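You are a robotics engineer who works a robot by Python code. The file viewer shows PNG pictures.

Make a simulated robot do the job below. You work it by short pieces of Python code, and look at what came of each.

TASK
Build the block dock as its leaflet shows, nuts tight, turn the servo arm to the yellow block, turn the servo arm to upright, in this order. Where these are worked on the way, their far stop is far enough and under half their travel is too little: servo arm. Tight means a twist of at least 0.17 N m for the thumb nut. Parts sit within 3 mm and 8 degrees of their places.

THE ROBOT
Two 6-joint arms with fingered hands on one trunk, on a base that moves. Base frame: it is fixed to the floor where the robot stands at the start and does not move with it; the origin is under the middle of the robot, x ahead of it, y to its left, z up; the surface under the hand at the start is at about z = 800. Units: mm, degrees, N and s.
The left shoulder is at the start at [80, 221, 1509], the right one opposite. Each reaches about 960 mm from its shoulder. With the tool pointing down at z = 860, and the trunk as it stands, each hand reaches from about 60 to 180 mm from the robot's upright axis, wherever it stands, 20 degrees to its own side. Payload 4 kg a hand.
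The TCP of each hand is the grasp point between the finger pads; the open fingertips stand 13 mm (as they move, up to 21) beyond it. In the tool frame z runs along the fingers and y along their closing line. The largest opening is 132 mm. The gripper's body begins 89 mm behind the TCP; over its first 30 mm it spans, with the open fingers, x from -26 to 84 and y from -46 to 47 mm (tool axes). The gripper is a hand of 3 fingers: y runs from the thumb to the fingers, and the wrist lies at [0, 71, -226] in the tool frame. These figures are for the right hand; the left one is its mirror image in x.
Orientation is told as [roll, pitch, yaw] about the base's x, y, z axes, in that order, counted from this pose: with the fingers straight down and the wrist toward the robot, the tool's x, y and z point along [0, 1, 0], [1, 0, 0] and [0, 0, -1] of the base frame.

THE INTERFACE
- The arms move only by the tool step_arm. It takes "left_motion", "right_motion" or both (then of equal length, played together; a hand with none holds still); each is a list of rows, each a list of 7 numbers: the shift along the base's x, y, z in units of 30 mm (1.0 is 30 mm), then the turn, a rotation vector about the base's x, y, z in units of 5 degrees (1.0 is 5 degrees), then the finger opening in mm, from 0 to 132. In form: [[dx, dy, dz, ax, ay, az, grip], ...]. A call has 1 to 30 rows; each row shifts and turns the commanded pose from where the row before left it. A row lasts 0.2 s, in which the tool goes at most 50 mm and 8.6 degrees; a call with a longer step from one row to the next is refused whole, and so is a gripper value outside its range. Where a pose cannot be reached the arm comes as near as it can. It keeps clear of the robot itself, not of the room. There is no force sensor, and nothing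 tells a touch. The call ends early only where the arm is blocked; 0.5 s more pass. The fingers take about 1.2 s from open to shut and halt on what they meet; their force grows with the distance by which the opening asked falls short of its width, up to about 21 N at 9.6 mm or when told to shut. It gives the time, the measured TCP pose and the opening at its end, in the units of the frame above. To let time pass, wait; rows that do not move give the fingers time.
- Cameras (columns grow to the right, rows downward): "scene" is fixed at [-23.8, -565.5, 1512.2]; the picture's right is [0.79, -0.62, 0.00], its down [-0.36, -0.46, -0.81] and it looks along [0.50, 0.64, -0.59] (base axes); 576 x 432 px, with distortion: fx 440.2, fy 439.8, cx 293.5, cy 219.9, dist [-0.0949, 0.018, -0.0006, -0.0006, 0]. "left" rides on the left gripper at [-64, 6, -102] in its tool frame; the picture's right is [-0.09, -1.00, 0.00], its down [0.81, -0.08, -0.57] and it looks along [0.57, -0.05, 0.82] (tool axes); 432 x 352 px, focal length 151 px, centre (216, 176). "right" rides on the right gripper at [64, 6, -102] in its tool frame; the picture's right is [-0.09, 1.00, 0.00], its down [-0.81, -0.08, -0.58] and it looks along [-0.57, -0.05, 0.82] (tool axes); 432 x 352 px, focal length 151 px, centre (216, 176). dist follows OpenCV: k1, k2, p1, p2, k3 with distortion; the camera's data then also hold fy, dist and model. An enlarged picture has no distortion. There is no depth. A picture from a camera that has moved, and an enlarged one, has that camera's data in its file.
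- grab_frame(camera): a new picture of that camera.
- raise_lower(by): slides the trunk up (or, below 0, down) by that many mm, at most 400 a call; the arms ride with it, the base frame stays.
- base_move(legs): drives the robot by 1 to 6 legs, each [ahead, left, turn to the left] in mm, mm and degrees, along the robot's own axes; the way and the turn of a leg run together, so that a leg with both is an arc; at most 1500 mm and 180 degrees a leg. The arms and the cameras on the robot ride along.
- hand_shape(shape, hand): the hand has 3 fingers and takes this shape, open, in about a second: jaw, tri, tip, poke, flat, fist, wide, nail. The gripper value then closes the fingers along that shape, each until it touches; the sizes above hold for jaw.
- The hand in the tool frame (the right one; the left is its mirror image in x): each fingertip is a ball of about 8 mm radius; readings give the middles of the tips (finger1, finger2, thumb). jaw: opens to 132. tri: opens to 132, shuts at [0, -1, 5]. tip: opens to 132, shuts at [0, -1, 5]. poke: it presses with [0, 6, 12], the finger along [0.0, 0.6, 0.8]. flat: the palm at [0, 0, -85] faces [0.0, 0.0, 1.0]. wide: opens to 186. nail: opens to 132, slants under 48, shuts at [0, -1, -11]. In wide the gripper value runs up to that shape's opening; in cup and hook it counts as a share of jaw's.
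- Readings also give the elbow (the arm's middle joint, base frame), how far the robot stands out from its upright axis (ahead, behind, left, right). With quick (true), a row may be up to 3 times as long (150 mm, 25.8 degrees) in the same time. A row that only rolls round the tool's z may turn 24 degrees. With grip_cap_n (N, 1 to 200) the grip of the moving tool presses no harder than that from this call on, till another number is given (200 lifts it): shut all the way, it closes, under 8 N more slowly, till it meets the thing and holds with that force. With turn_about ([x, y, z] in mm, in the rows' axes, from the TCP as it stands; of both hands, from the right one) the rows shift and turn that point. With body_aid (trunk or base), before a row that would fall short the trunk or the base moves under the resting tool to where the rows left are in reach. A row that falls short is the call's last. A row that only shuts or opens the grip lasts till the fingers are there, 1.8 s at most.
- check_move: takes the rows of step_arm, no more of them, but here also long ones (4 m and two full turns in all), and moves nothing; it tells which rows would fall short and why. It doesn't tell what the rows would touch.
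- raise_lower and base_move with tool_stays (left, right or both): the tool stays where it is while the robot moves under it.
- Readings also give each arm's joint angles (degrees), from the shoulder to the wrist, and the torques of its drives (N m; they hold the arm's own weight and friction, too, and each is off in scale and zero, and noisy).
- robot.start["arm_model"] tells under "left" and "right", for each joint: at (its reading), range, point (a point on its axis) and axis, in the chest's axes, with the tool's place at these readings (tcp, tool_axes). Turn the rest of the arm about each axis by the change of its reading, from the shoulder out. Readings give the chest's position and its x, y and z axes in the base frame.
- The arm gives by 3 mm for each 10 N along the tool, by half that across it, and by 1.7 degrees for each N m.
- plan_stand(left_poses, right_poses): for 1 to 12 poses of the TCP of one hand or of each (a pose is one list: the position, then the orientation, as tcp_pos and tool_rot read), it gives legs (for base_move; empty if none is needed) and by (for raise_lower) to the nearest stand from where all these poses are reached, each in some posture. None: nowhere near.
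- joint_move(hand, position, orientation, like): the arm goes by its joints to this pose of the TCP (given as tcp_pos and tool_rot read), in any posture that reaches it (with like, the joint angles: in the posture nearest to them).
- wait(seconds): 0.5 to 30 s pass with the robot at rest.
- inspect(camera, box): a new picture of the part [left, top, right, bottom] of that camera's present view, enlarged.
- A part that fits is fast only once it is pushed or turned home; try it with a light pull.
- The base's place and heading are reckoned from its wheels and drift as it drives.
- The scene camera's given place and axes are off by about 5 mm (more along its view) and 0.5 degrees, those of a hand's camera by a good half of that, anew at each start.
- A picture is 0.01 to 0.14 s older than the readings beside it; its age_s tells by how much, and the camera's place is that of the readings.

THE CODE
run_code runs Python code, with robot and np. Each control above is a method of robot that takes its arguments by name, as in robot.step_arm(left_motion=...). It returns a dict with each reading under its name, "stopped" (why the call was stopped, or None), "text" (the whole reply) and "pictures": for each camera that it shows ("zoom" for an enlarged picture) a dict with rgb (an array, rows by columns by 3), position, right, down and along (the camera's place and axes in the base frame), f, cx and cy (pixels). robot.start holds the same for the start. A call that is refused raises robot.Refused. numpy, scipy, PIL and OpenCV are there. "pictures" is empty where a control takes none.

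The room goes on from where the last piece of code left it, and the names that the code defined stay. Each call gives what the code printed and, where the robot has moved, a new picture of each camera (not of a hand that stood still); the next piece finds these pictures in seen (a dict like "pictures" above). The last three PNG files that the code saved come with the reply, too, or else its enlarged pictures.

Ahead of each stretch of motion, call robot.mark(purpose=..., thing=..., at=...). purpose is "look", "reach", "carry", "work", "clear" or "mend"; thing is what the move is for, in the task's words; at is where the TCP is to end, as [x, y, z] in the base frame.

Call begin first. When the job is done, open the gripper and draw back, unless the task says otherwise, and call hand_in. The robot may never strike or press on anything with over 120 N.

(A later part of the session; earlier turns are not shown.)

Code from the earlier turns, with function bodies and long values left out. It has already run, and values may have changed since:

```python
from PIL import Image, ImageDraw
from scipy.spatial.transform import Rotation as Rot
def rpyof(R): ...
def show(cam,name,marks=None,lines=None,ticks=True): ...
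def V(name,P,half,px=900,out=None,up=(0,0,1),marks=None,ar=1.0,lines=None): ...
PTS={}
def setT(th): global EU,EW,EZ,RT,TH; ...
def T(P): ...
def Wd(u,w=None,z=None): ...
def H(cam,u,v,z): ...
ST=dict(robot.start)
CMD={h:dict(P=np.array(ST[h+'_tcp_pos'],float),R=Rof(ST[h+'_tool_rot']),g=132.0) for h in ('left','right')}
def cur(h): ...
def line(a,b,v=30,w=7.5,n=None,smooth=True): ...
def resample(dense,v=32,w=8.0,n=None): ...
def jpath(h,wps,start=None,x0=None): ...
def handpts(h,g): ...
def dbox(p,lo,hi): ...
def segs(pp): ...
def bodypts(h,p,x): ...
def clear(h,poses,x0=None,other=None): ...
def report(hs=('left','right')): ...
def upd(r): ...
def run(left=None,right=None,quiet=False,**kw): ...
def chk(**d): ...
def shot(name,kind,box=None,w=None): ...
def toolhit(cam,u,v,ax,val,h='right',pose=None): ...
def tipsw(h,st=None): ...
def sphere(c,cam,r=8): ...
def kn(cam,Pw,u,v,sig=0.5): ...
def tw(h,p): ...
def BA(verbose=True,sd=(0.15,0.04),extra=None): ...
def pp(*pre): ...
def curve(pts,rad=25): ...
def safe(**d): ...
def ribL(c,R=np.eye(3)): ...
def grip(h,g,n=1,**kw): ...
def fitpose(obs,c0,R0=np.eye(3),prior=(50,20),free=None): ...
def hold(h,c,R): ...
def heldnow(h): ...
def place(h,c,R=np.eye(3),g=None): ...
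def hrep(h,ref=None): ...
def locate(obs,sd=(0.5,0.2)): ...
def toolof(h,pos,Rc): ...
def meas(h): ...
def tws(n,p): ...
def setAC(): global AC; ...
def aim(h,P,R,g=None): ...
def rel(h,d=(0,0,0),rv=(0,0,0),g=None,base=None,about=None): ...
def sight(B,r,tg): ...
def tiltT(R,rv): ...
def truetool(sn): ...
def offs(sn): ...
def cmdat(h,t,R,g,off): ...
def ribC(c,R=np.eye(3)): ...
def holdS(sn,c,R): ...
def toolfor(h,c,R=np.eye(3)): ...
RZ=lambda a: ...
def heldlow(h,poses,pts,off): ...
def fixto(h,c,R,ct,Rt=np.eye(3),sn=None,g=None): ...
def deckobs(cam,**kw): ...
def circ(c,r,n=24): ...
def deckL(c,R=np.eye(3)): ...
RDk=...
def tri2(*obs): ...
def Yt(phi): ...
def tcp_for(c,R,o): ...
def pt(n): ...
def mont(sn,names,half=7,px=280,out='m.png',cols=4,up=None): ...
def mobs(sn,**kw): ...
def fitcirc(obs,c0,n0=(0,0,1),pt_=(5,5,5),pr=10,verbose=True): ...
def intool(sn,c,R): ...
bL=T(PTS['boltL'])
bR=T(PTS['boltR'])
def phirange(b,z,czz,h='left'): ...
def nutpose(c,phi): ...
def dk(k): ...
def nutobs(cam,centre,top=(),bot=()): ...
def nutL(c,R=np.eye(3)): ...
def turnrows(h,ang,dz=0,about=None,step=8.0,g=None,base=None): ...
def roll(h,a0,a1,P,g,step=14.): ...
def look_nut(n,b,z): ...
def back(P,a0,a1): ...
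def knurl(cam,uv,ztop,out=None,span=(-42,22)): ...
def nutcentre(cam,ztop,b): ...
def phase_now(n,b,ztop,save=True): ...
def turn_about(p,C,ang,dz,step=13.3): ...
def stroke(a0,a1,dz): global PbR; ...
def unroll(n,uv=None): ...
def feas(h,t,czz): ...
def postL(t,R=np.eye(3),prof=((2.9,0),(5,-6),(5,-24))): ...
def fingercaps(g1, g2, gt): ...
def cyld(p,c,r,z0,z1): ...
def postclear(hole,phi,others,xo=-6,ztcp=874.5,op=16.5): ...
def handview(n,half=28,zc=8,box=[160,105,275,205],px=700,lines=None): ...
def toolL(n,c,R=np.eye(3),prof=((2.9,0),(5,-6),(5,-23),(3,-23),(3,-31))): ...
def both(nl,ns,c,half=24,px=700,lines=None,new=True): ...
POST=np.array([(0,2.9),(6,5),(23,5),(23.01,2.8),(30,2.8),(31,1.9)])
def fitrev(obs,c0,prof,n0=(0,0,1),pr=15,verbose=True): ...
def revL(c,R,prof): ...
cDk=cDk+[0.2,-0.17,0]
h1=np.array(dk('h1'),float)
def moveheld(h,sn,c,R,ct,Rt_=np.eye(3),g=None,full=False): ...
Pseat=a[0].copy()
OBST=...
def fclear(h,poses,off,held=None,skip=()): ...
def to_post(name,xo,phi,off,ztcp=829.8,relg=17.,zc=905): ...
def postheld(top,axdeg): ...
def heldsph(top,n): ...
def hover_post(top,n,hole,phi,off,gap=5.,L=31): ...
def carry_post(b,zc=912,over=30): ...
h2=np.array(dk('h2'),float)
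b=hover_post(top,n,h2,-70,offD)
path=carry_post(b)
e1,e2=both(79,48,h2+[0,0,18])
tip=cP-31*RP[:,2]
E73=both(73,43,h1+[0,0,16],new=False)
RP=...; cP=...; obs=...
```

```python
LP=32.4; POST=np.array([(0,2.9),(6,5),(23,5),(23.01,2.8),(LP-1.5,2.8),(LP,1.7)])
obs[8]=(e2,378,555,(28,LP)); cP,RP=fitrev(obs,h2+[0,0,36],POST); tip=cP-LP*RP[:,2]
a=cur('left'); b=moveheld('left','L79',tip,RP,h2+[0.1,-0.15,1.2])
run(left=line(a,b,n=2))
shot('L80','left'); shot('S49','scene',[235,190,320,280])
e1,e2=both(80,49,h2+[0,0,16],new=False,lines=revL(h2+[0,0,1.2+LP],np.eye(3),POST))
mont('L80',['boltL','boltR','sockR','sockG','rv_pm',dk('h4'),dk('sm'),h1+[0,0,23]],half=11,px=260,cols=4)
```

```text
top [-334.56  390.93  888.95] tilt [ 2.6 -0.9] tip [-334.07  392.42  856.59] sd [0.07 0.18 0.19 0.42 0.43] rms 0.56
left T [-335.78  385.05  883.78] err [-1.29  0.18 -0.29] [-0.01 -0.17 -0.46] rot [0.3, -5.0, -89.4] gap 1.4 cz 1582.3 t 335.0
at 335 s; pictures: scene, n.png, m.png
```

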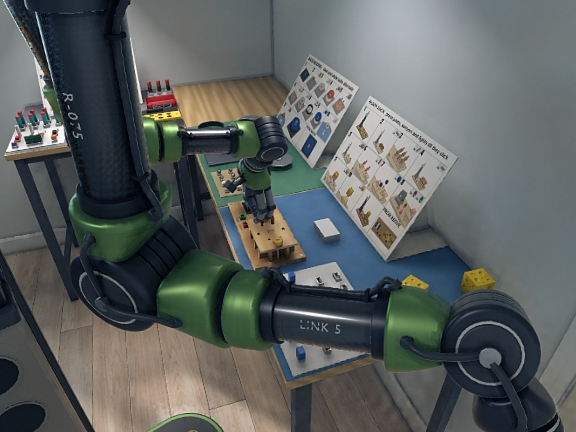

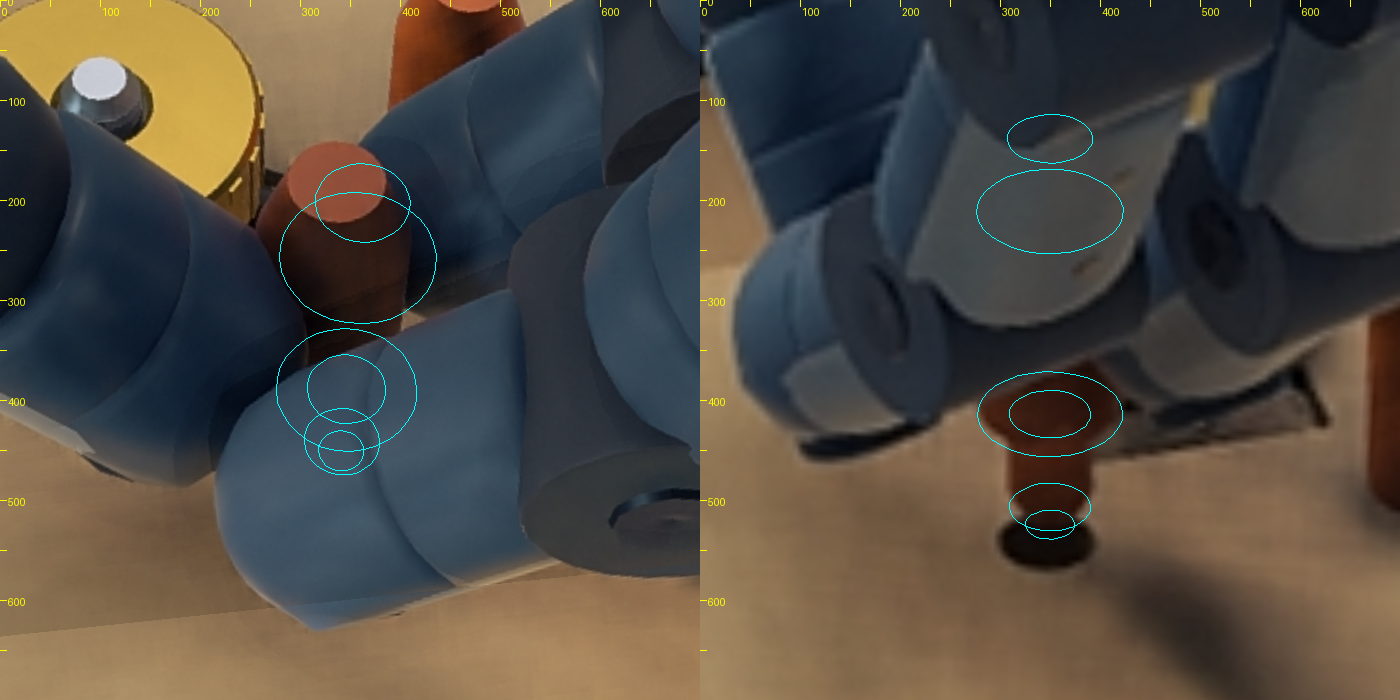

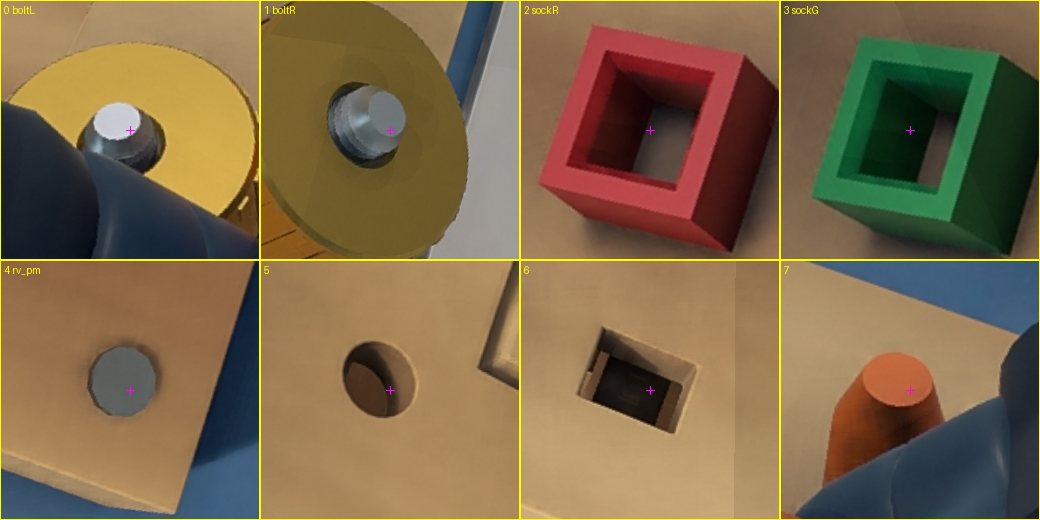

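```python
locate(mobs('L80',c0=(117,120),c1=(386,115),c2=(641,120),c3=(910,129),c4=(122,381),c5=(380,379),c6=(639,380)),sd=(1.5,0.2)); o80=offs('L80')
obs=[(e1,338,182,0),(e1,290,182,(0,0.2)),(e1,386,182,(0,0.2)),(e1,410,245,(4,23)),(e1,404,315,(6,23)),(e1,260,222,(3,10)),(e2,307,470,(23.1,30)),(e2,392,470,(23.1,30)),(e2,350,535,(28,LP)),(e2,279,408,(20,23)),(e2,420,408,(20,23))]
cP,RP=fitrev(obs,h2+[0,0,34],POST); intool('L80',cP,RP); tip=cP-LP*RP[:,2]; print('tip-hole',(tip-h2).round(2))
def press_home(tip,top,hole,what,H0=23.,extra=5.):
    global Pseat
    a=cur('left'); d=(hole-tip)*[0.8,0.8,0]; dz=top[2]-hole[2]-H0
    Pseat=a[0]+Wd(d)-[0,0,dz]; robot.mark(purpose='work',thing=what,at=Pseat.round(0).tolist())
    path=[(a[0]+Wd(d)-[0,0,dz*f],a[1],0.) for f in (0.08,0.35,0.7,1.0)]+[(Pseat-[0,0,extra*f],a[1],0.) for f in (0.55,1)]
    run(left=path); print(ST['left_fingertips'],ST['left_joint torques'])
def light_pull(up=1.8):
    a=cur('left'); run(left=[(Pseat-[0,0,1],a[1],0.),(Pseat+[0,0,up],a[1],0.)]); print(ST['left_fingertips'],ST['left_joint torques'])
if np.abs((tip-h2)[:2]).max()<1.0:
    press_home(tip,cP,h2,'second orange post')
    e1,e2=both(81,50,h2+[0,0,12],lines=revL(h2+[0,0,23],np.eye(3),POST[:3]))
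```

```text
located L80 [-1.65 -1.   -0.41 -0.05  0.27  0.16] res [0.25, 0.23, 0.27, 0.58, 0.17, 0.14, 0.08]
L80 true TCP [-334.39  384.64  883.7 ] off [ 0.1  -0.23 -0.37] rot off [-0.09  0.13 -0.43]
top [-335.21  391.09  888.13] tilt [-0.8  0.1] tip [-335.24  390.63  855.74] sd [0.08 0.22 0.28 0.5  0.45] rms 0.65
in tool [ 6.37  1.75 -4.28] axis [1.  4.9]
tip-hole [-0.55  0.01  1.1 ]
left T [-335.33  385.91  871.75] err [-1.27  1.04  3.17] [ 0.13 -0.11 -0.66] rot [0.4, -4.8, -89.6] gap 1.8 cz 1583.5 t 336.7
[[-12.0, 1.2, 2.0], [12.1, 9.4, 4.8], [0.2, -9.5, 3.4]] [-0.27, 7.99, 0.56, 5.1, -0.39, -0.26, -0.47]
at 337 s; pictures: scene, left, n.png
```

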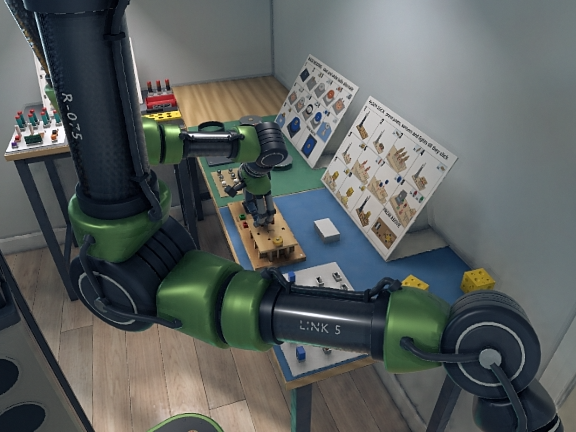

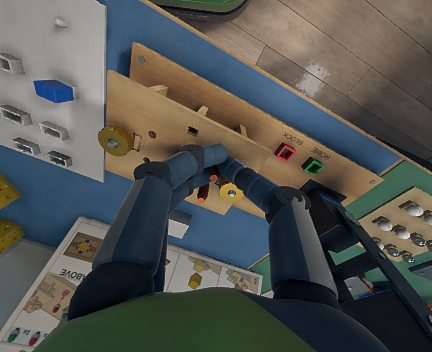

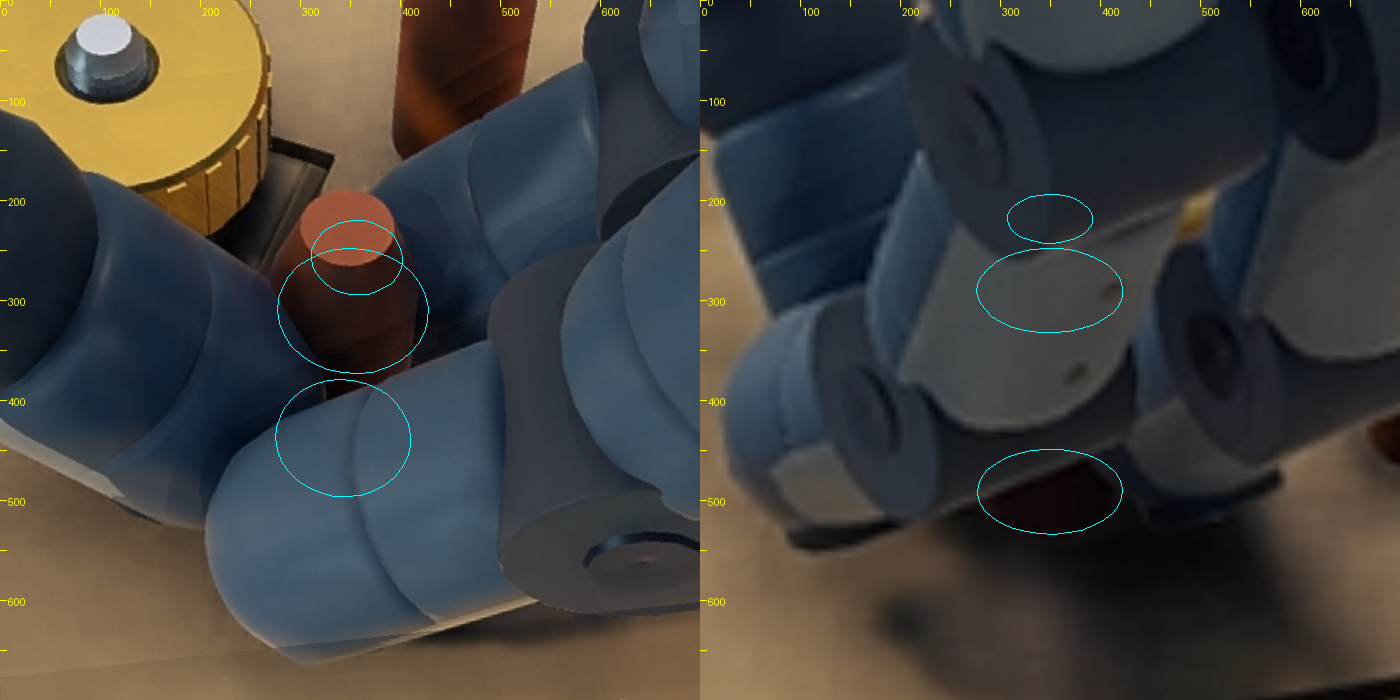

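```python
light_pull(2.0)
shot('L82','left'); shot('S51','scene',[235,190,320,280])
def bright(e,gain):
    e=dict(e); e['rgb']=np.clip(e['rgb'].astype(float)*gain,0,255).astype(np.uint8); return e
def cmp2(sa,sb,c,half=12,gain=2.5,lines=None):
    im=Image.new('RGB',(1200,600))
    for i,s in enumerate((sa,sb)): im.paste(show(bright(V(s,Wd(c),half,600,None),gain),None,lines=lines),(600*i,0))
    im.save('n.png')
cmp2('S50','S51',h2+[0,0,3],lines=[Wd(circ(h2,5))])
mont('L82',['boltL','boltR',dk('h4'),dk('sm'),h1+[0,0,23],h2+[0,0,23]],half=8,px=260,cols=6)
```

```text
left T [-333.94  385.28  873.6 ] err [ 0.12  0.42 -1.98] [ 0.03 -0.25 -0.51] rot [0.1, -5.1, -89.4] gap 0.2 cz 1583.4 t 337.6
[[-11.9, 0.0, 1.4], [12.3, 9.9, 5.4], [0.3, -9.2, 3.8]] [-0.61, 11.82, 0.35, 8.91, -1.0, -1.16, -0.6]
at 338 s; pictures: scene, n.png, m.png
```

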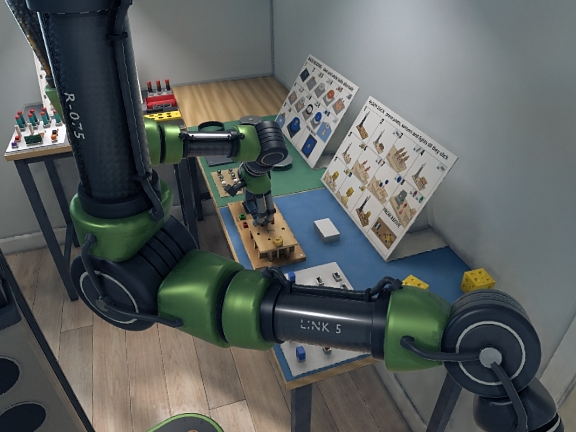

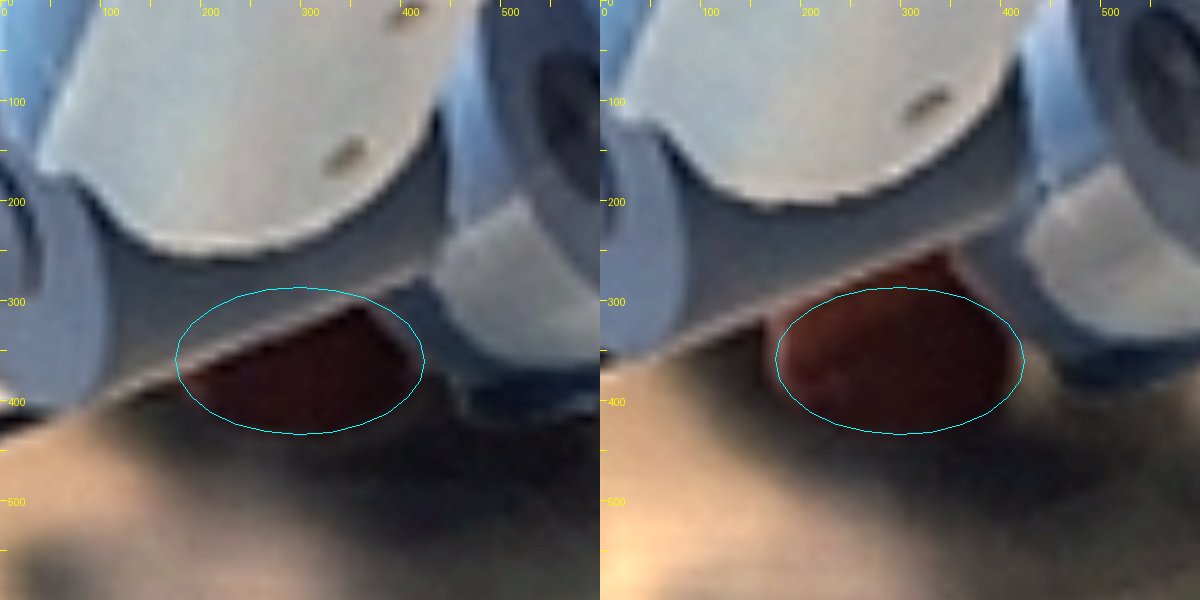

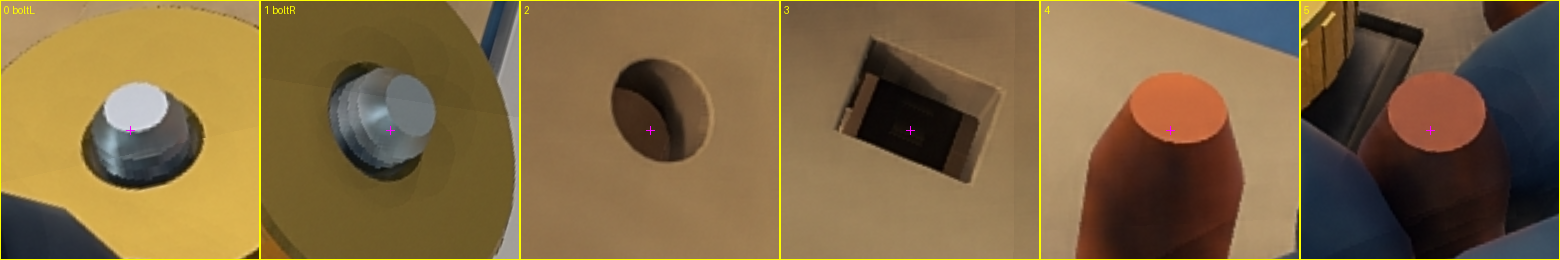

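```python
OBST['P_h2']=(h2,5,855,877.7)
print(feas('left',T(PTS['pin3'])-[0,0,5],1584))
p0,path=to_post('pin3',-6,-125,np.array([0.0,-1.6,-0.2]))
print(np.array([T(p[0]) for p in path]).round(0)); clear('left',path); c_=fclear('left',[p0]+path,np.array([0,-0.8,0.])); ok=safe(left=[p0]+path)
if ok and c_>2.5:
    robot.mark(purpose='clear',thing='second orange post',at=path[1][0].round(0).tolist())
    run(left=[p0],quiet=True)
    robot.mark(purpose='reach',thing='third orange post',at=path[-1][0].round(0).tolist())
    run(left=path); print(ST['left_fingertips'])
    e=handview(83); show(e,'p.png',lines=toolL(83,np.array([-6,-0.3,-4.8]))[:3])
```

```text
[[-180, -105], [45, 145], [160, 175]]
[[-334.  385.  885.]
 [-332.  385.  904.]
 [-307.  387.  909.]
 [-281.  390.  909.]
 [-255.  393.  909.]
 [-229.  395.  909.]
 [-203.  398.  909.]
 [-177.  400.  909.]
 [-150.  403.  908.]
 [-125.  405.  904.]
 [ -99.  408.  899.]
 [ -74.  410.  892.]
 [ -49.  413.  885.]
 [ -24.  415.  877.]
 [  -7.  417.  859.]
 [  -6.  417.  839.]
 [  -6.  417.  830.]]
left 17 rows {'servo': 72, 'leaf': 224, 'low': 816, 'arm': 136} end q [-57.  25.  35. -43. -69. -68.]  []
finger clearance (-3.2, 'pin4', 16)
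at 338 s; pictures: scene
```

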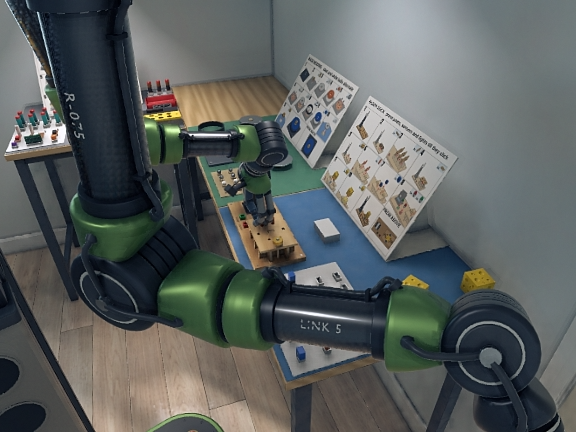

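```python
def pickclear(name,xo,phi,z=829.8,g=22):
    R=Yt(phi); pT=T(PTS[name]); P=np.array([pT[0],pT[1],z])-T(R@np.array([xo,-0.3,0])); y=g/2+8; caps=fingercaps(y,y,y+.5); q=caps[:,:3]@(RT.T@R).T+P
    return min((cyld(q,c,r,z0,z1)-caps[:,3]).min() for k,(c,r,z0,z1) in OBST.items() if k!=name)
for nm in ('pin3','pin4'):
    print(nm,' '.join('%d:%.0f'%(ph,pickclear(nm,-6,ph)) for ph in list(range(-180,-95,5))+list(range(40,150,10))))
```

```text
pin3 -180:-4 -175:-5 -170:-6 -165:-5 -160:-3 -155:-1 -150:2 -145:5 -140:7 -135:3 -130:0 -125:-3 -120:-5 -115:-6 -110:-5 -105:-3 -100:0 40:8 50:11 60:12 70:11 80:5 90:-0 100:-2 110:1 120:6 130:4 140:-3
pin4 -180:-7 -175:-8 -170:-9 -165:-8 -160:-6 -155:-4 -150:-1 -145:2 -140:5 -135:9 -130:12 -125:15 -120:17 -115:14 -110:11 -105:8 -100:5 40:6 50:0 60:-5 70:-5 80:0 90:-0 100:-2 110:1 120:6 130:1 140:-6
at 338 s; pictures: none, as the robot has not moved
```

```python
def postclear2(hole,phi,others,xo,op=16.5):
    top,n=postheld((xo*1.02,1.7,-4.6),(np.sign(xo)*1.2,5.2)); c=np.array(dk(hole))
    P,R,_=hover_post(top,n,c,phi,np.zeros(3),gap=-9.4-1.2,L=LP); res={}
    for caps in (fingercaps(9.7,0,8.7) if xo<0 else fingercaps(0,9.7,8.7),fingercaps(13,8,13),fingercaps(op,op,op)):
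        q=caps[:,:3]@(RT.T@R).T+T(P)
        for k,(cc,r,z0,z1) in [(k,OBST[k]) for k in ('nutR','bR','P_h1','P_h2')]+[(o,(dk(o),5,855,877.7)) for o in others]:
            res[k]=min(res.get(k,99),(cyld(q,cc,r,z0,z1)-caps[:,3]).min())
    return min(res.values())
for xo in (-6,6):
  for hole,oth in (('h3',[]),('h4',[]),('h3',['h4']),('h4',['h3'])):
    print(xo,hole,oth,' '.join('%d:%.1f'%(ph,postclear2(hole,ph,oth,xo)) for ph in range(-180,180,5) if postclear2(hole,ph,oth,xo)>1.5))
for hn in ('h3','h4'): print(hn,feas('left',np.array(dk(hn))+[0,0,20],1584),feas('left',np.array(dk(hn))+[0,0,50],1584))
```

```text
-6 h3 [] -35:1.7 -30:2.6 -25:3.5 -20:4.4 -15:5.4 -10:6.3 -5:7.2 0:8.1 5:7.4 10:5.9 15:4.3 20:2.6
-6 h4 [] 25:2.1 30:3.0 35:3.9 40:4.8 45:5.8 50:6.7 55:7.4 60:6.8 65:6.9 70:6.8 75:5.2 80:3.4 85:1.6
-6 h3 ['h4'] -35:1.7 -30:2.6 -25:2.9
-6 h4 ['h3'] 55:2.9 60:4.4 65:5.8 70:6.8 75:5.2 80:3.4 85:1.6
6 h3 [] 100:2.2 105:3.9 110:5.6 115:6.9 120:6.7 125:6.2 130:5.4 135:4.6 140:3.7 145:2.9 150:2.2
6 h4 [] -180:7.8 -175:7.0 -170:6.2 -165:5.4 -160:4.6 -155:3.8 -150:3.0 -145:2.2 160:2.1 165:3.9 170:5.7 175:7.2
6 h3 ['h4'] 100:2.2 105:3.9 110:5.6 115:5.5 120:4.2 125:2.6
6 h4 ['h3'] -155:2.9 -150:3.0 -145:2.2
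h3 [[-165, 175]] [[-165, -30], [40, 175]]
h4 [[-180, -180], [-165, -5], [15, 175]] [[-165, -40], [50, 175]]
at 338 s; pictures: none, as the robot has not moved
```

```python
print(feas('left',T(PTS['pin3'])-[0,0,5],1584), ' '.join('%d:%.0f'%(ph,pickclear('pin3',-6,ph)) for ph in range(40,80,5)))
def lean(R,deg):
    """lean the tool so that its top goes toward the thumb"""
    return Rot.from_rotvec(R[:,0]*np.radians(-deg)).as_matrix()@R
print((lean(Yt(0),10)[:,2]@Yt(0)[:,1]).round(2))
a=cur('left'); R=Yt(60); pT=T(PTS['pin3']); off=np.array([-0.8,-0.5,0.0])
b=cmdat('left',np.array([pT[0],pT[1],829.8])-T(R@np.array([-6,-0.3,0])),R,22,off)
p0=(a[0],a[1],17.); p1=(np.r_[a[0][:2],908],a[1],17.); w=(np.r_[b[0][:2],868],R,22.)
m1=(Wd([-190,400,905]),lean(Yt(-8),8),20.); m2=(Wd([-70,405,890]),lean(Yt(45),3),22.)
path=resample(curve([p0,p1,m1,m2,w,b],[14,60,50,20]),v=27,w=8.2)
print(np.array([np.r_[T(p[0]),rpyof(p[1])] for p in path]).round(0)); xs=clear('left',path); print(np.array(xs)[:,[2,4]].round(0).T)
c_=fclear('left',[p0]+path,np.array([0,-0.8,0.])); ok=safe(left=[p0]+path); print(ok)
```

```text
[[-180, -105], [45, 145], [160, 175]] 40:8 45:12 50:11 55:11 60:12 65:13 70:11 75:8
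0.17
[[-334.  385.  885.    0.   -5.  -89.]
 [-331.  385.  903.    0.   -5.  -88.]
 [-313.  387.  908.    0.   -5.  -80.]
 [-295.  389.  907.    1.   -6.  -72.]
 [-277.  391.  907.    1.   -6.  -64.]
 [-259.  393.  906.    1.   -6.  -57.]
 [-241.  395.  906.    1.   -7.  -49.]
 [-222.  396.  905.    0.   -7.  -41.]
 [-204.  398.  904.    0.   -7.  -33.]
 [-186.  399.  903.   -0.   -7.  -25.]
 [-169.  401.  902.   -0.   -7.  -17.]
 [-151.  402.  900.   -1.   -6.  -10.]
 [-133.  402.  898.   -1.   -6.   -2.]
 [-115.  403.  896.   -1.   -5.    6.]
 [ -97.  404.  893.   -0.   -4.   14.]
 [ -77.  405.  889.   -0.   -3.   22.]
 [ -55.  405.  884.   -0.   -2.   29.]
 [ -31.  406.  875.   -0.   -1.   36.]
 [ -13.  406.  858.   -0.   -0.   41.]
 [ -12.  406.  839.    0.    0.   41.]
 [ -12.  406.  830.    0.    0.   41.]]
left 21 rows {'servo': 72, 'leaf': 225, 'low': 816, 'arm': 222} end q [-39.  24.  37.  41. -74.  63.] BAD [(7, [-23.0, 9.0, 73.0, -11.0, -114.0, -20.0], np.float64(0.0)), (8, [-24.0, 10.0, 72.0, -5.0, -115.0, -10.0], np.float64(0.0)), (9, [-26.0, 11.0, 71.0, 0.0, -115.0, 1.0], np.float64(0.0))]
[[  75.   79.   79.   78.   76.   75.   74.   73.   72.   71.   70.   68.   67.   65.   64.   62.   60.   56.   49.   41.   37.]
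 [ -89.  -92.  -98. -102. -106. -110. -112. -114. -115. -115. -114. -112. -110. -107. -103.  -99.  -93.  -87.  -80.  -76.  -74.]]
finger clearance (3.3, 'P_h2', 0)
True
at 338 s; pictures: scene
```

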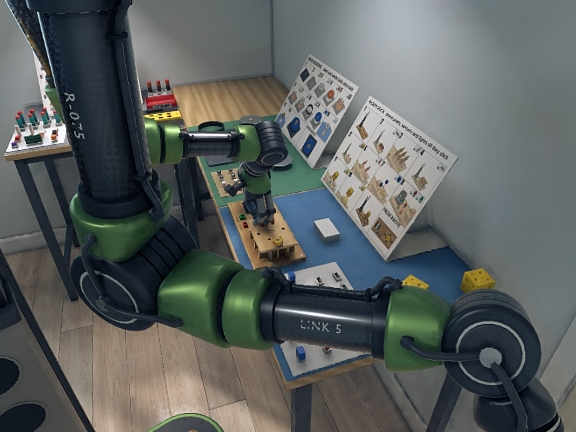

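```python
m1=(Wd([-190,400,905]),lean(Yt(-8),19),20.); m2=(Wd([-70,405,890]),lean(Yt(45),5),22.)
path=resample(curve([p0,p1,m1,m2,w,b],[14,60,50,20]),v=27,w=8.2)
xs=clear('left',path); print(np.array(xs)[:,[2,4]].round(0).T)
c_=fclear('left',[p0]+path,np.array([0,-0.8,0.])); ok=safe(left=[p0]+path) and np.array(xs)[:,4].min()>-112
if ok and c_>2.5:
    robot.mark(purpose='clear',thing='second orange post',at=path[1][0].round(0).tolist())
    run(left=[p0],quiet=True)
    robot.mark(purpose='reach',thing='third orange post',at=path[-1][0].round(0).tolist())
    run(left=path[:-2]); print(ST['left_fingertips'])
    e=handview(83,half=34,zc=20,box=[150,85,285,205]); P,Rt=truetool('L83'); show(e,'p.png',lines=toolL(83,R.T@(Wd(pT)-(CMD['left']['P']+Wd(off))))[:3])
```

```text
left 21 rows {'servo': 72, 'leaf': 225, 'low': 816, 'arm': 222} end q [-39.  24.  37.  41. -74.  63.]  []
[[  75.   79.   80.   80.   80.   81.   81.   81.   80.   79.   78.   76.   74.   71.   68.   65.   61.   57.   49.   41.   37.]
 [ -89.  -92.  -97. -100. -103. -105. -106. -107. -108. -108. -108. -107. -105. -104. -101.  -97.  -93.  -87.  -80.  -76.  -74.]]
finger clearance (3.3, 'P_h2', 0)
left T [-14.15 406.51 857.92] err [-0.71  0.59 -0.46] [-0.2   0.38 -0.42] rot [0.3, -0.2, 40.0] gap 21.8 cz 1583.7 t 343.2
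[[-11.6, 18.9, 4.9], [11.8, 19.5, 5.6], [0.3, -20.3, 3.9]]
at 343 s; pictures: scene, left, p.png
```

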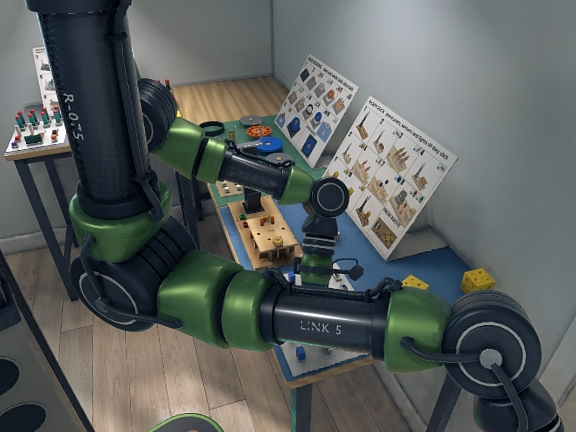

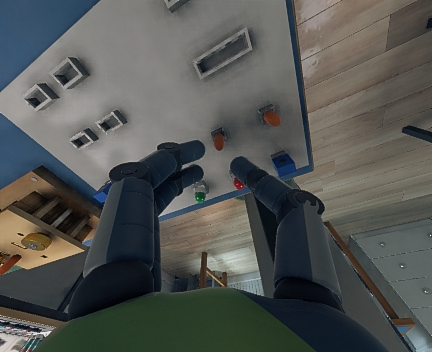

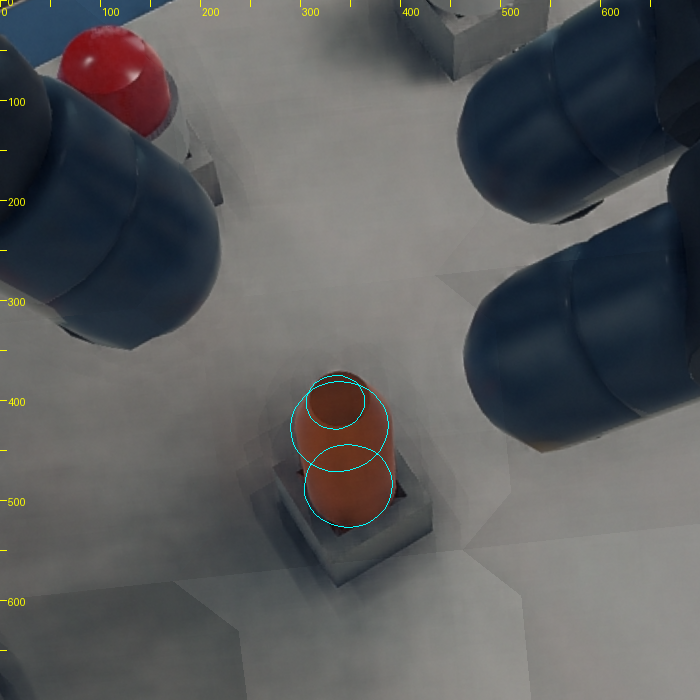

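```python
shot('L84','left'); shot('S52','scene',[235,190,320,280])
a=cur('left'); b=(b[0]+R@np.array([0.3,0.2,0]),b[1],b[2])
run(left=line(a,b,n=3),quiet=True)
e=handview(85); show(e,'p0.png',lines=toolL(85,np.array([-6,-0.3,-4.8]))[:3])
show(V('S52',Wd(cDk+[0,0,5]),70,1100,None,ar=0.7),'n.png',lines=revL(h1+[0,0,23],np.eye(3),POST[:3])+revL(h2+[0,0,23],np.eye(3),POST[:3])+nutL(bL+[0,0,-3.2])[:2]+nutL(bR+[0,0,-3.45])[:2])
```

```text
at 344 s; pictures: scene, left, p0.png, n.png
```

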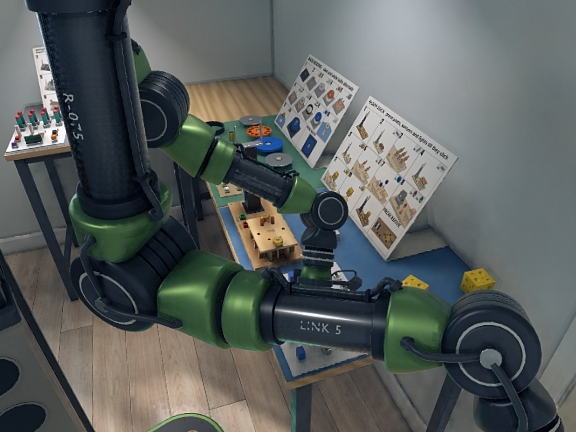

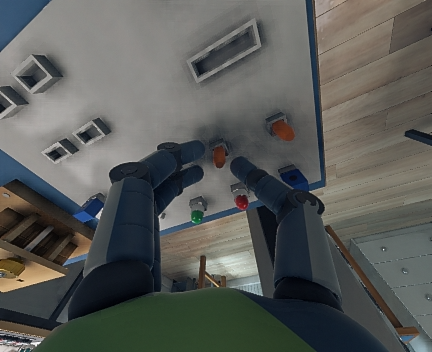

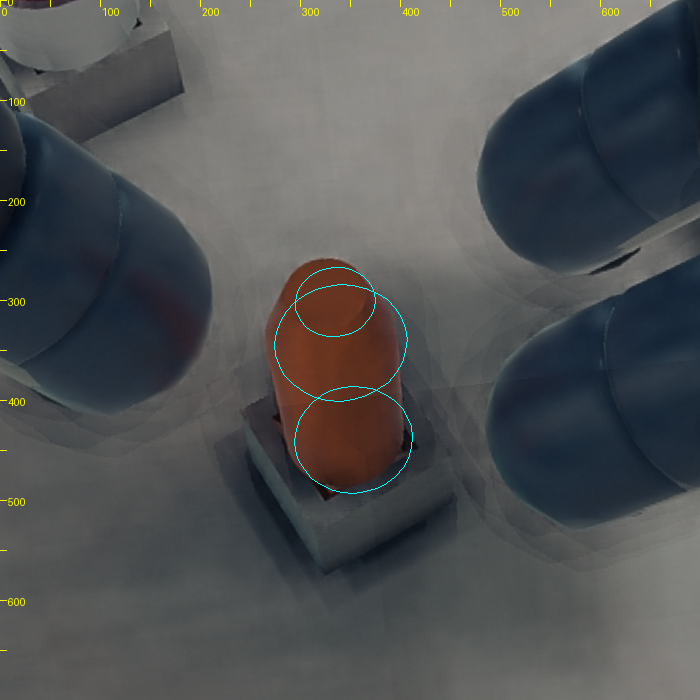

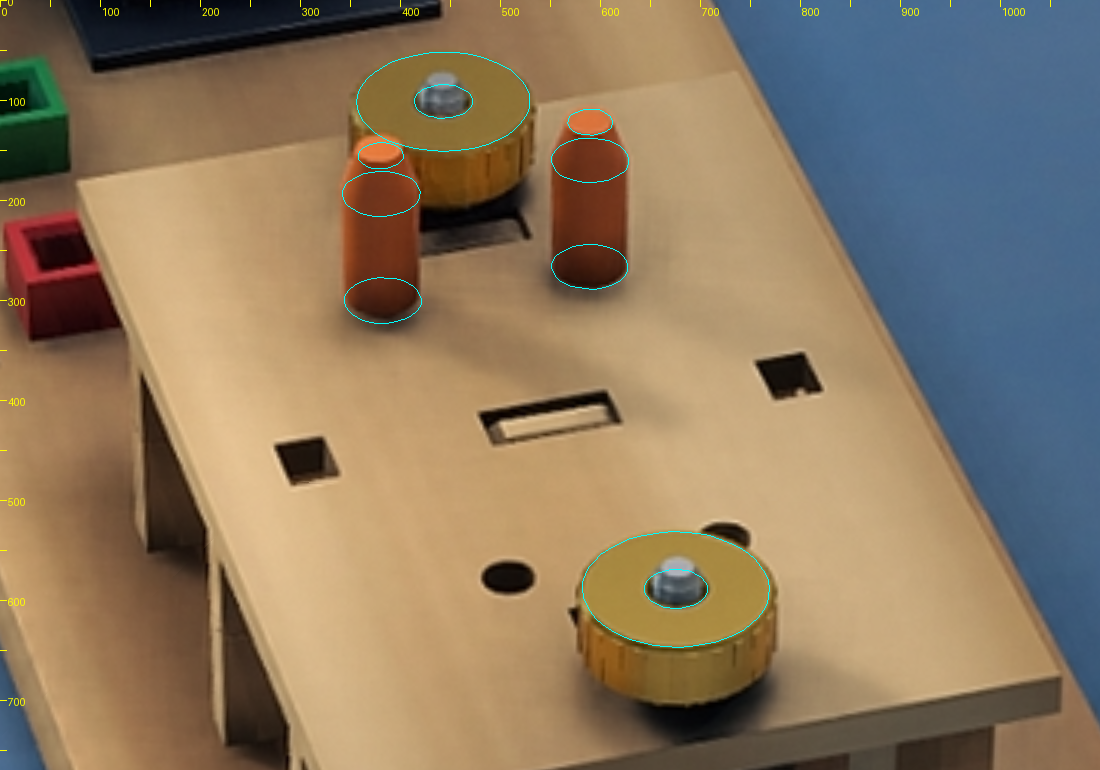

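```python
L=revL(h1+[0,0,23],np.eye(3),POST[:3])+revL(h2+[0,0,23],np.eye(3),POST[:3])
e=V('S52',Wd((h1+h2)/2+[0,0,11]),24,1100,None,ar=0.8); show(bright(e,1.4),'n.png',lines=L); show(bright(e,1.4),'p.png')
print(h1,h2,np.array(dk('h3')),np.array(dk('h4')),RDk)
```

```text
[-334.68758792  418.62042373  854.5318163 ] [-334.69216082  390.62062636  854.63824036] [-274.28803965  418.61144657  854.76524512] [-274.29261255  390.6116492   854.87166918] [[ 0.99999252  0.00016332 -0.00386412]
 [-0.00014863  0.99999276  0.00380146]
 [ 0.00386472 -0.00380086  0.99998531]]
at 344 s; pictures: n.png, p.png
```

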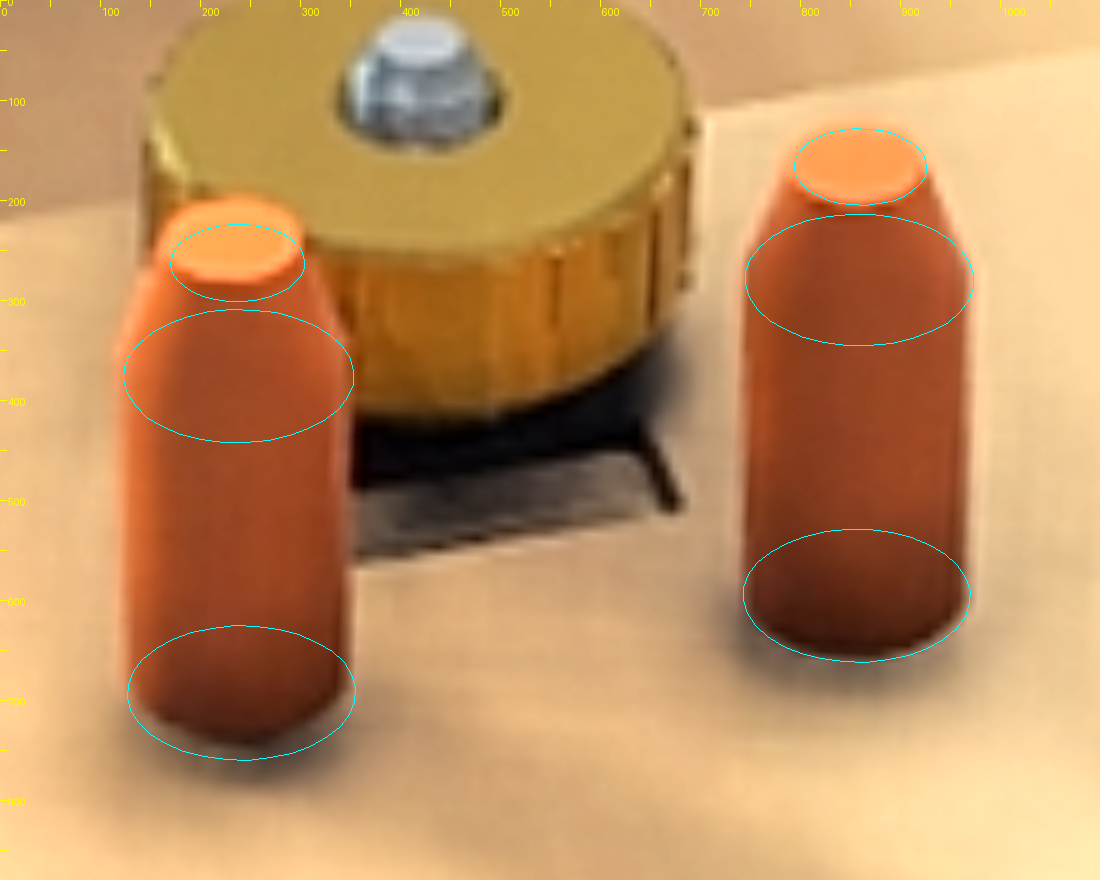

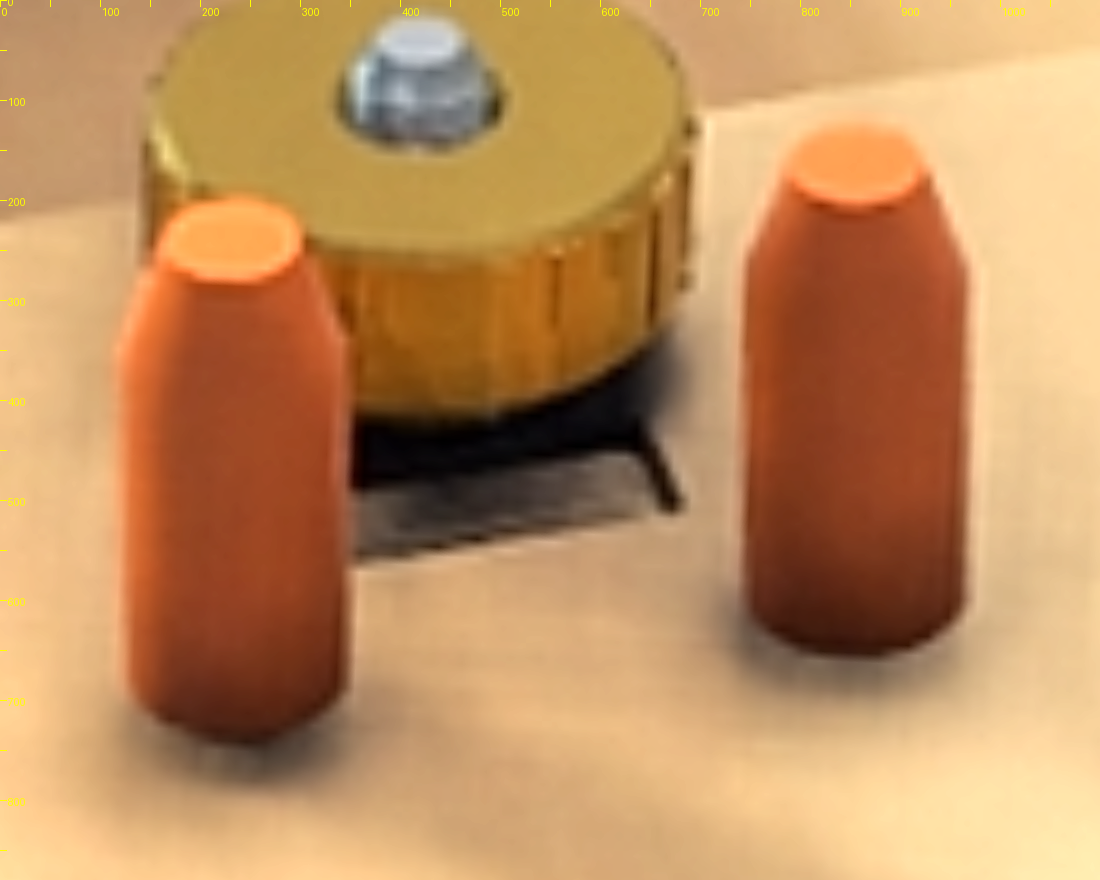

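```python
ims=[]
for sn in ('L81','L82'):
    mont(sn,['boltL','boltR',h1+[0,0,23],h2+[0,0,23],dk('h4')],half=5,px=300,cols=5); ims.append(np.array(Image.open('m.png')))
Image.fromarray(np.vstack(ims)).save('m.png')
im=Image.new('RGB',(1500,500))
for i,s in enumerate(('S50','S51','S52')):
    e=V(s,Wd(h2+[0,0,0]),8,500,None); im.paste(show(bright(e,3.5 if i<2 else 1.5),None,lines=[Wd(circ(h2,5,48))]),(500*i,0))
im.save('n.png')
```

```text
at 344 s; pictures: m.png, n.png
```

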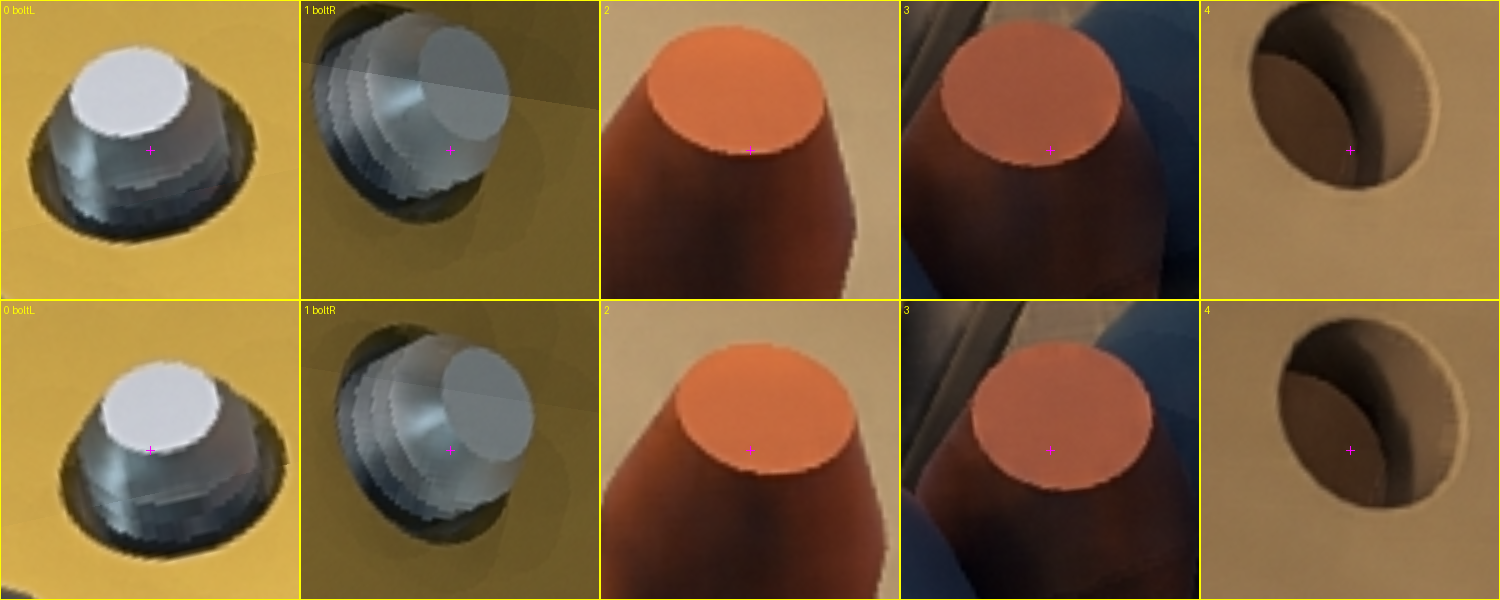

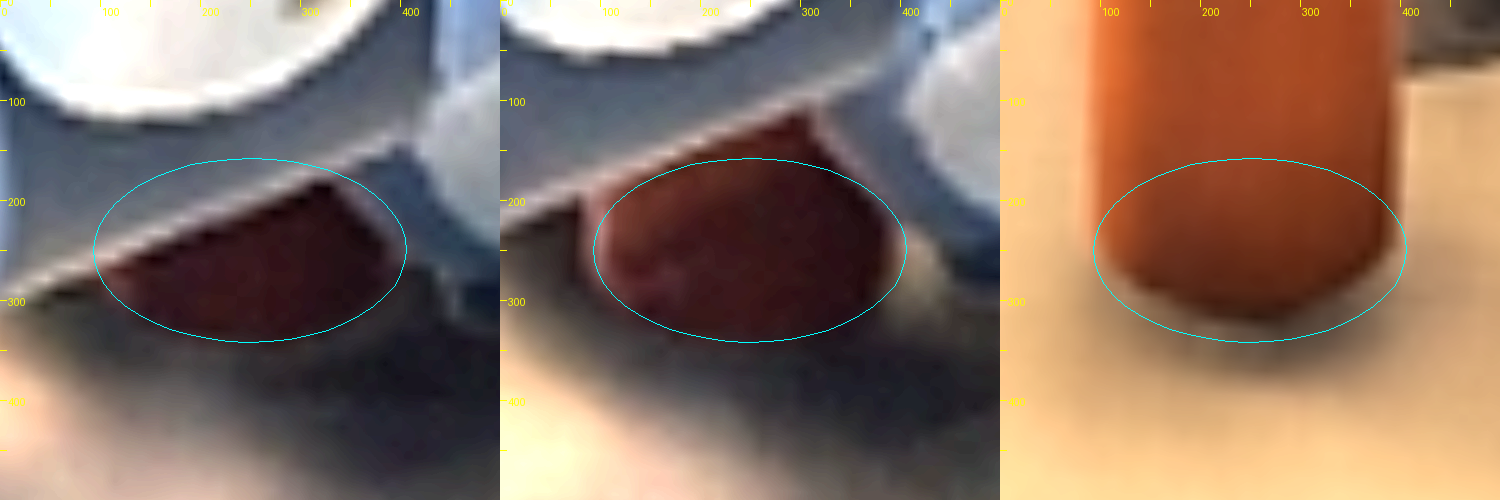

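```python
a=cur('left')
r=run(left=[(a[0],a[1],0.),(a[0],a[1],0.)],grip_cap_n=14,quiet=True); print(ST['left_finger_gap'],ST['left_fingertips'])
e=handview(86); show(e,'p.png',lines=toolL(86,np.array([-6,-0.3,-4.8]))[:3])
h4=np.array(dk('h4'),float); h3=np.array(dk('h3'),float); del OBST['pin3']
top,n=postheld((-6.05,1.5,-5),(-1.5,5.5)); offD=np.array([-0.6,-0.3,0.3])
b=hover_post(top,n,h4,58,offD,gap=4,L=LP); path=carry_post(b,zc=912,over=22)
print(np.array([T(p[0]) for p in path]).round(0)); xs=clear('left',path); print(np.array(xs)[:,4].round(0)); c_=fclear('left',path,offD,heldsph(top,n)); ok=safe(left=path); print(ok)
```

```text
3.3 [[-12.1, 9.5, 5.0], [12.0, -0.1, 2.3], [0.1, -8.1, 2.3]]
[[ -12.  406.  836.]
 [ -12.  406.  845.]
 [ -20.  405.  874.]
 [ -38.  404.  895.]
 [ -63.  402.  904.]
 [ -91.  400.  905.]
 [-118.  398.  907.]
 [-146.  395.  908.]
 [-173.  393.  910.]
 [-201.  391.  911.]
 [-228.  389.  913.]
 [-255.  387.  907.]
 [-270.  386.  893.]
 [-276.  385.  886.]]
left 14 rows {'servo': 93, 'leaf': 233, 'low': 822, 'arm': 222} end q [  -7.    7.   73.   26. -103.   46.]  []
[ -75.  -77.  -83.  -88.  -92.  -94.  -97.  -99. -101. -103. -105. -106. -104. -103.]
finger clearance (7.1, 'nutR', 11)
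True
at 346 s; pictures: scene, left, p.png
```

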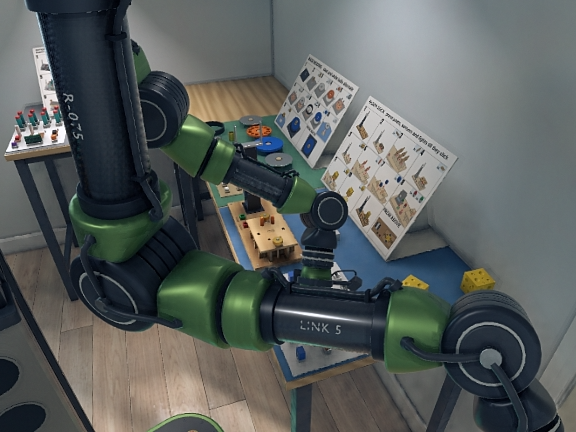

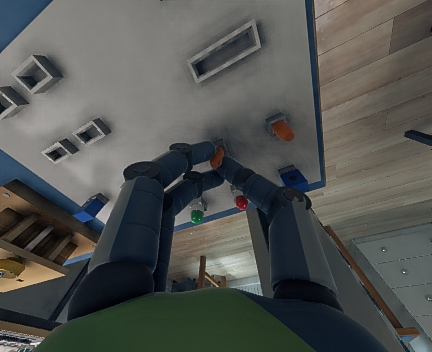

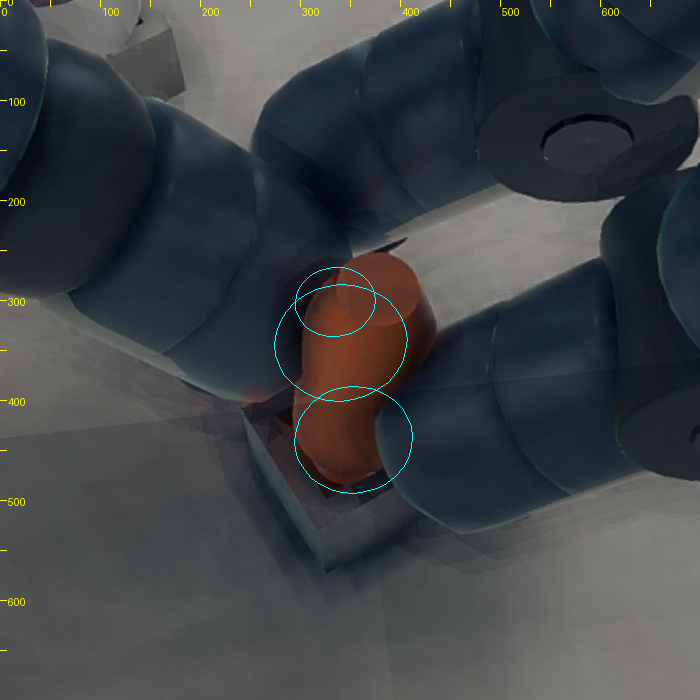

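```python
top,n=postheld((-6.05,2.6,-5.2),(-2,8)); b=hover_post(top,n,h4,58,offD,gap=4,L=LP); path=carry_post(b,zc=912,over=22)
robot.mark(purpose='carry',thing='third orange post',at=(b[0]-[0,0,13]).round(0).tolist())
run(left=path); print(ST['left_fingertips'])
e1,e2=both(87,53,h4+[0,0,18])
mont('L87',['boltL','boltR','rv_pp','rv_pm',dk('h3'),dk('sp'),h1+[0,0,23],h2+[0,0,23]],half=9,px=260,cols=4)
```

```text
left T [-277.79  385.48  884.98] err [-2.55  0.51 -0.28] [-0.2  -0.08 -0.58] rot [-1.9, -7.9, 38.5] gap 2.7 cz 1584.8 t 349.3
[[-12.1, 9.5, 5.0], [12.0, -0.1, 2.3], [0.1, -8.1, 2.3]]
at 349 s; pictures: scene, left, n.png, m.png
```

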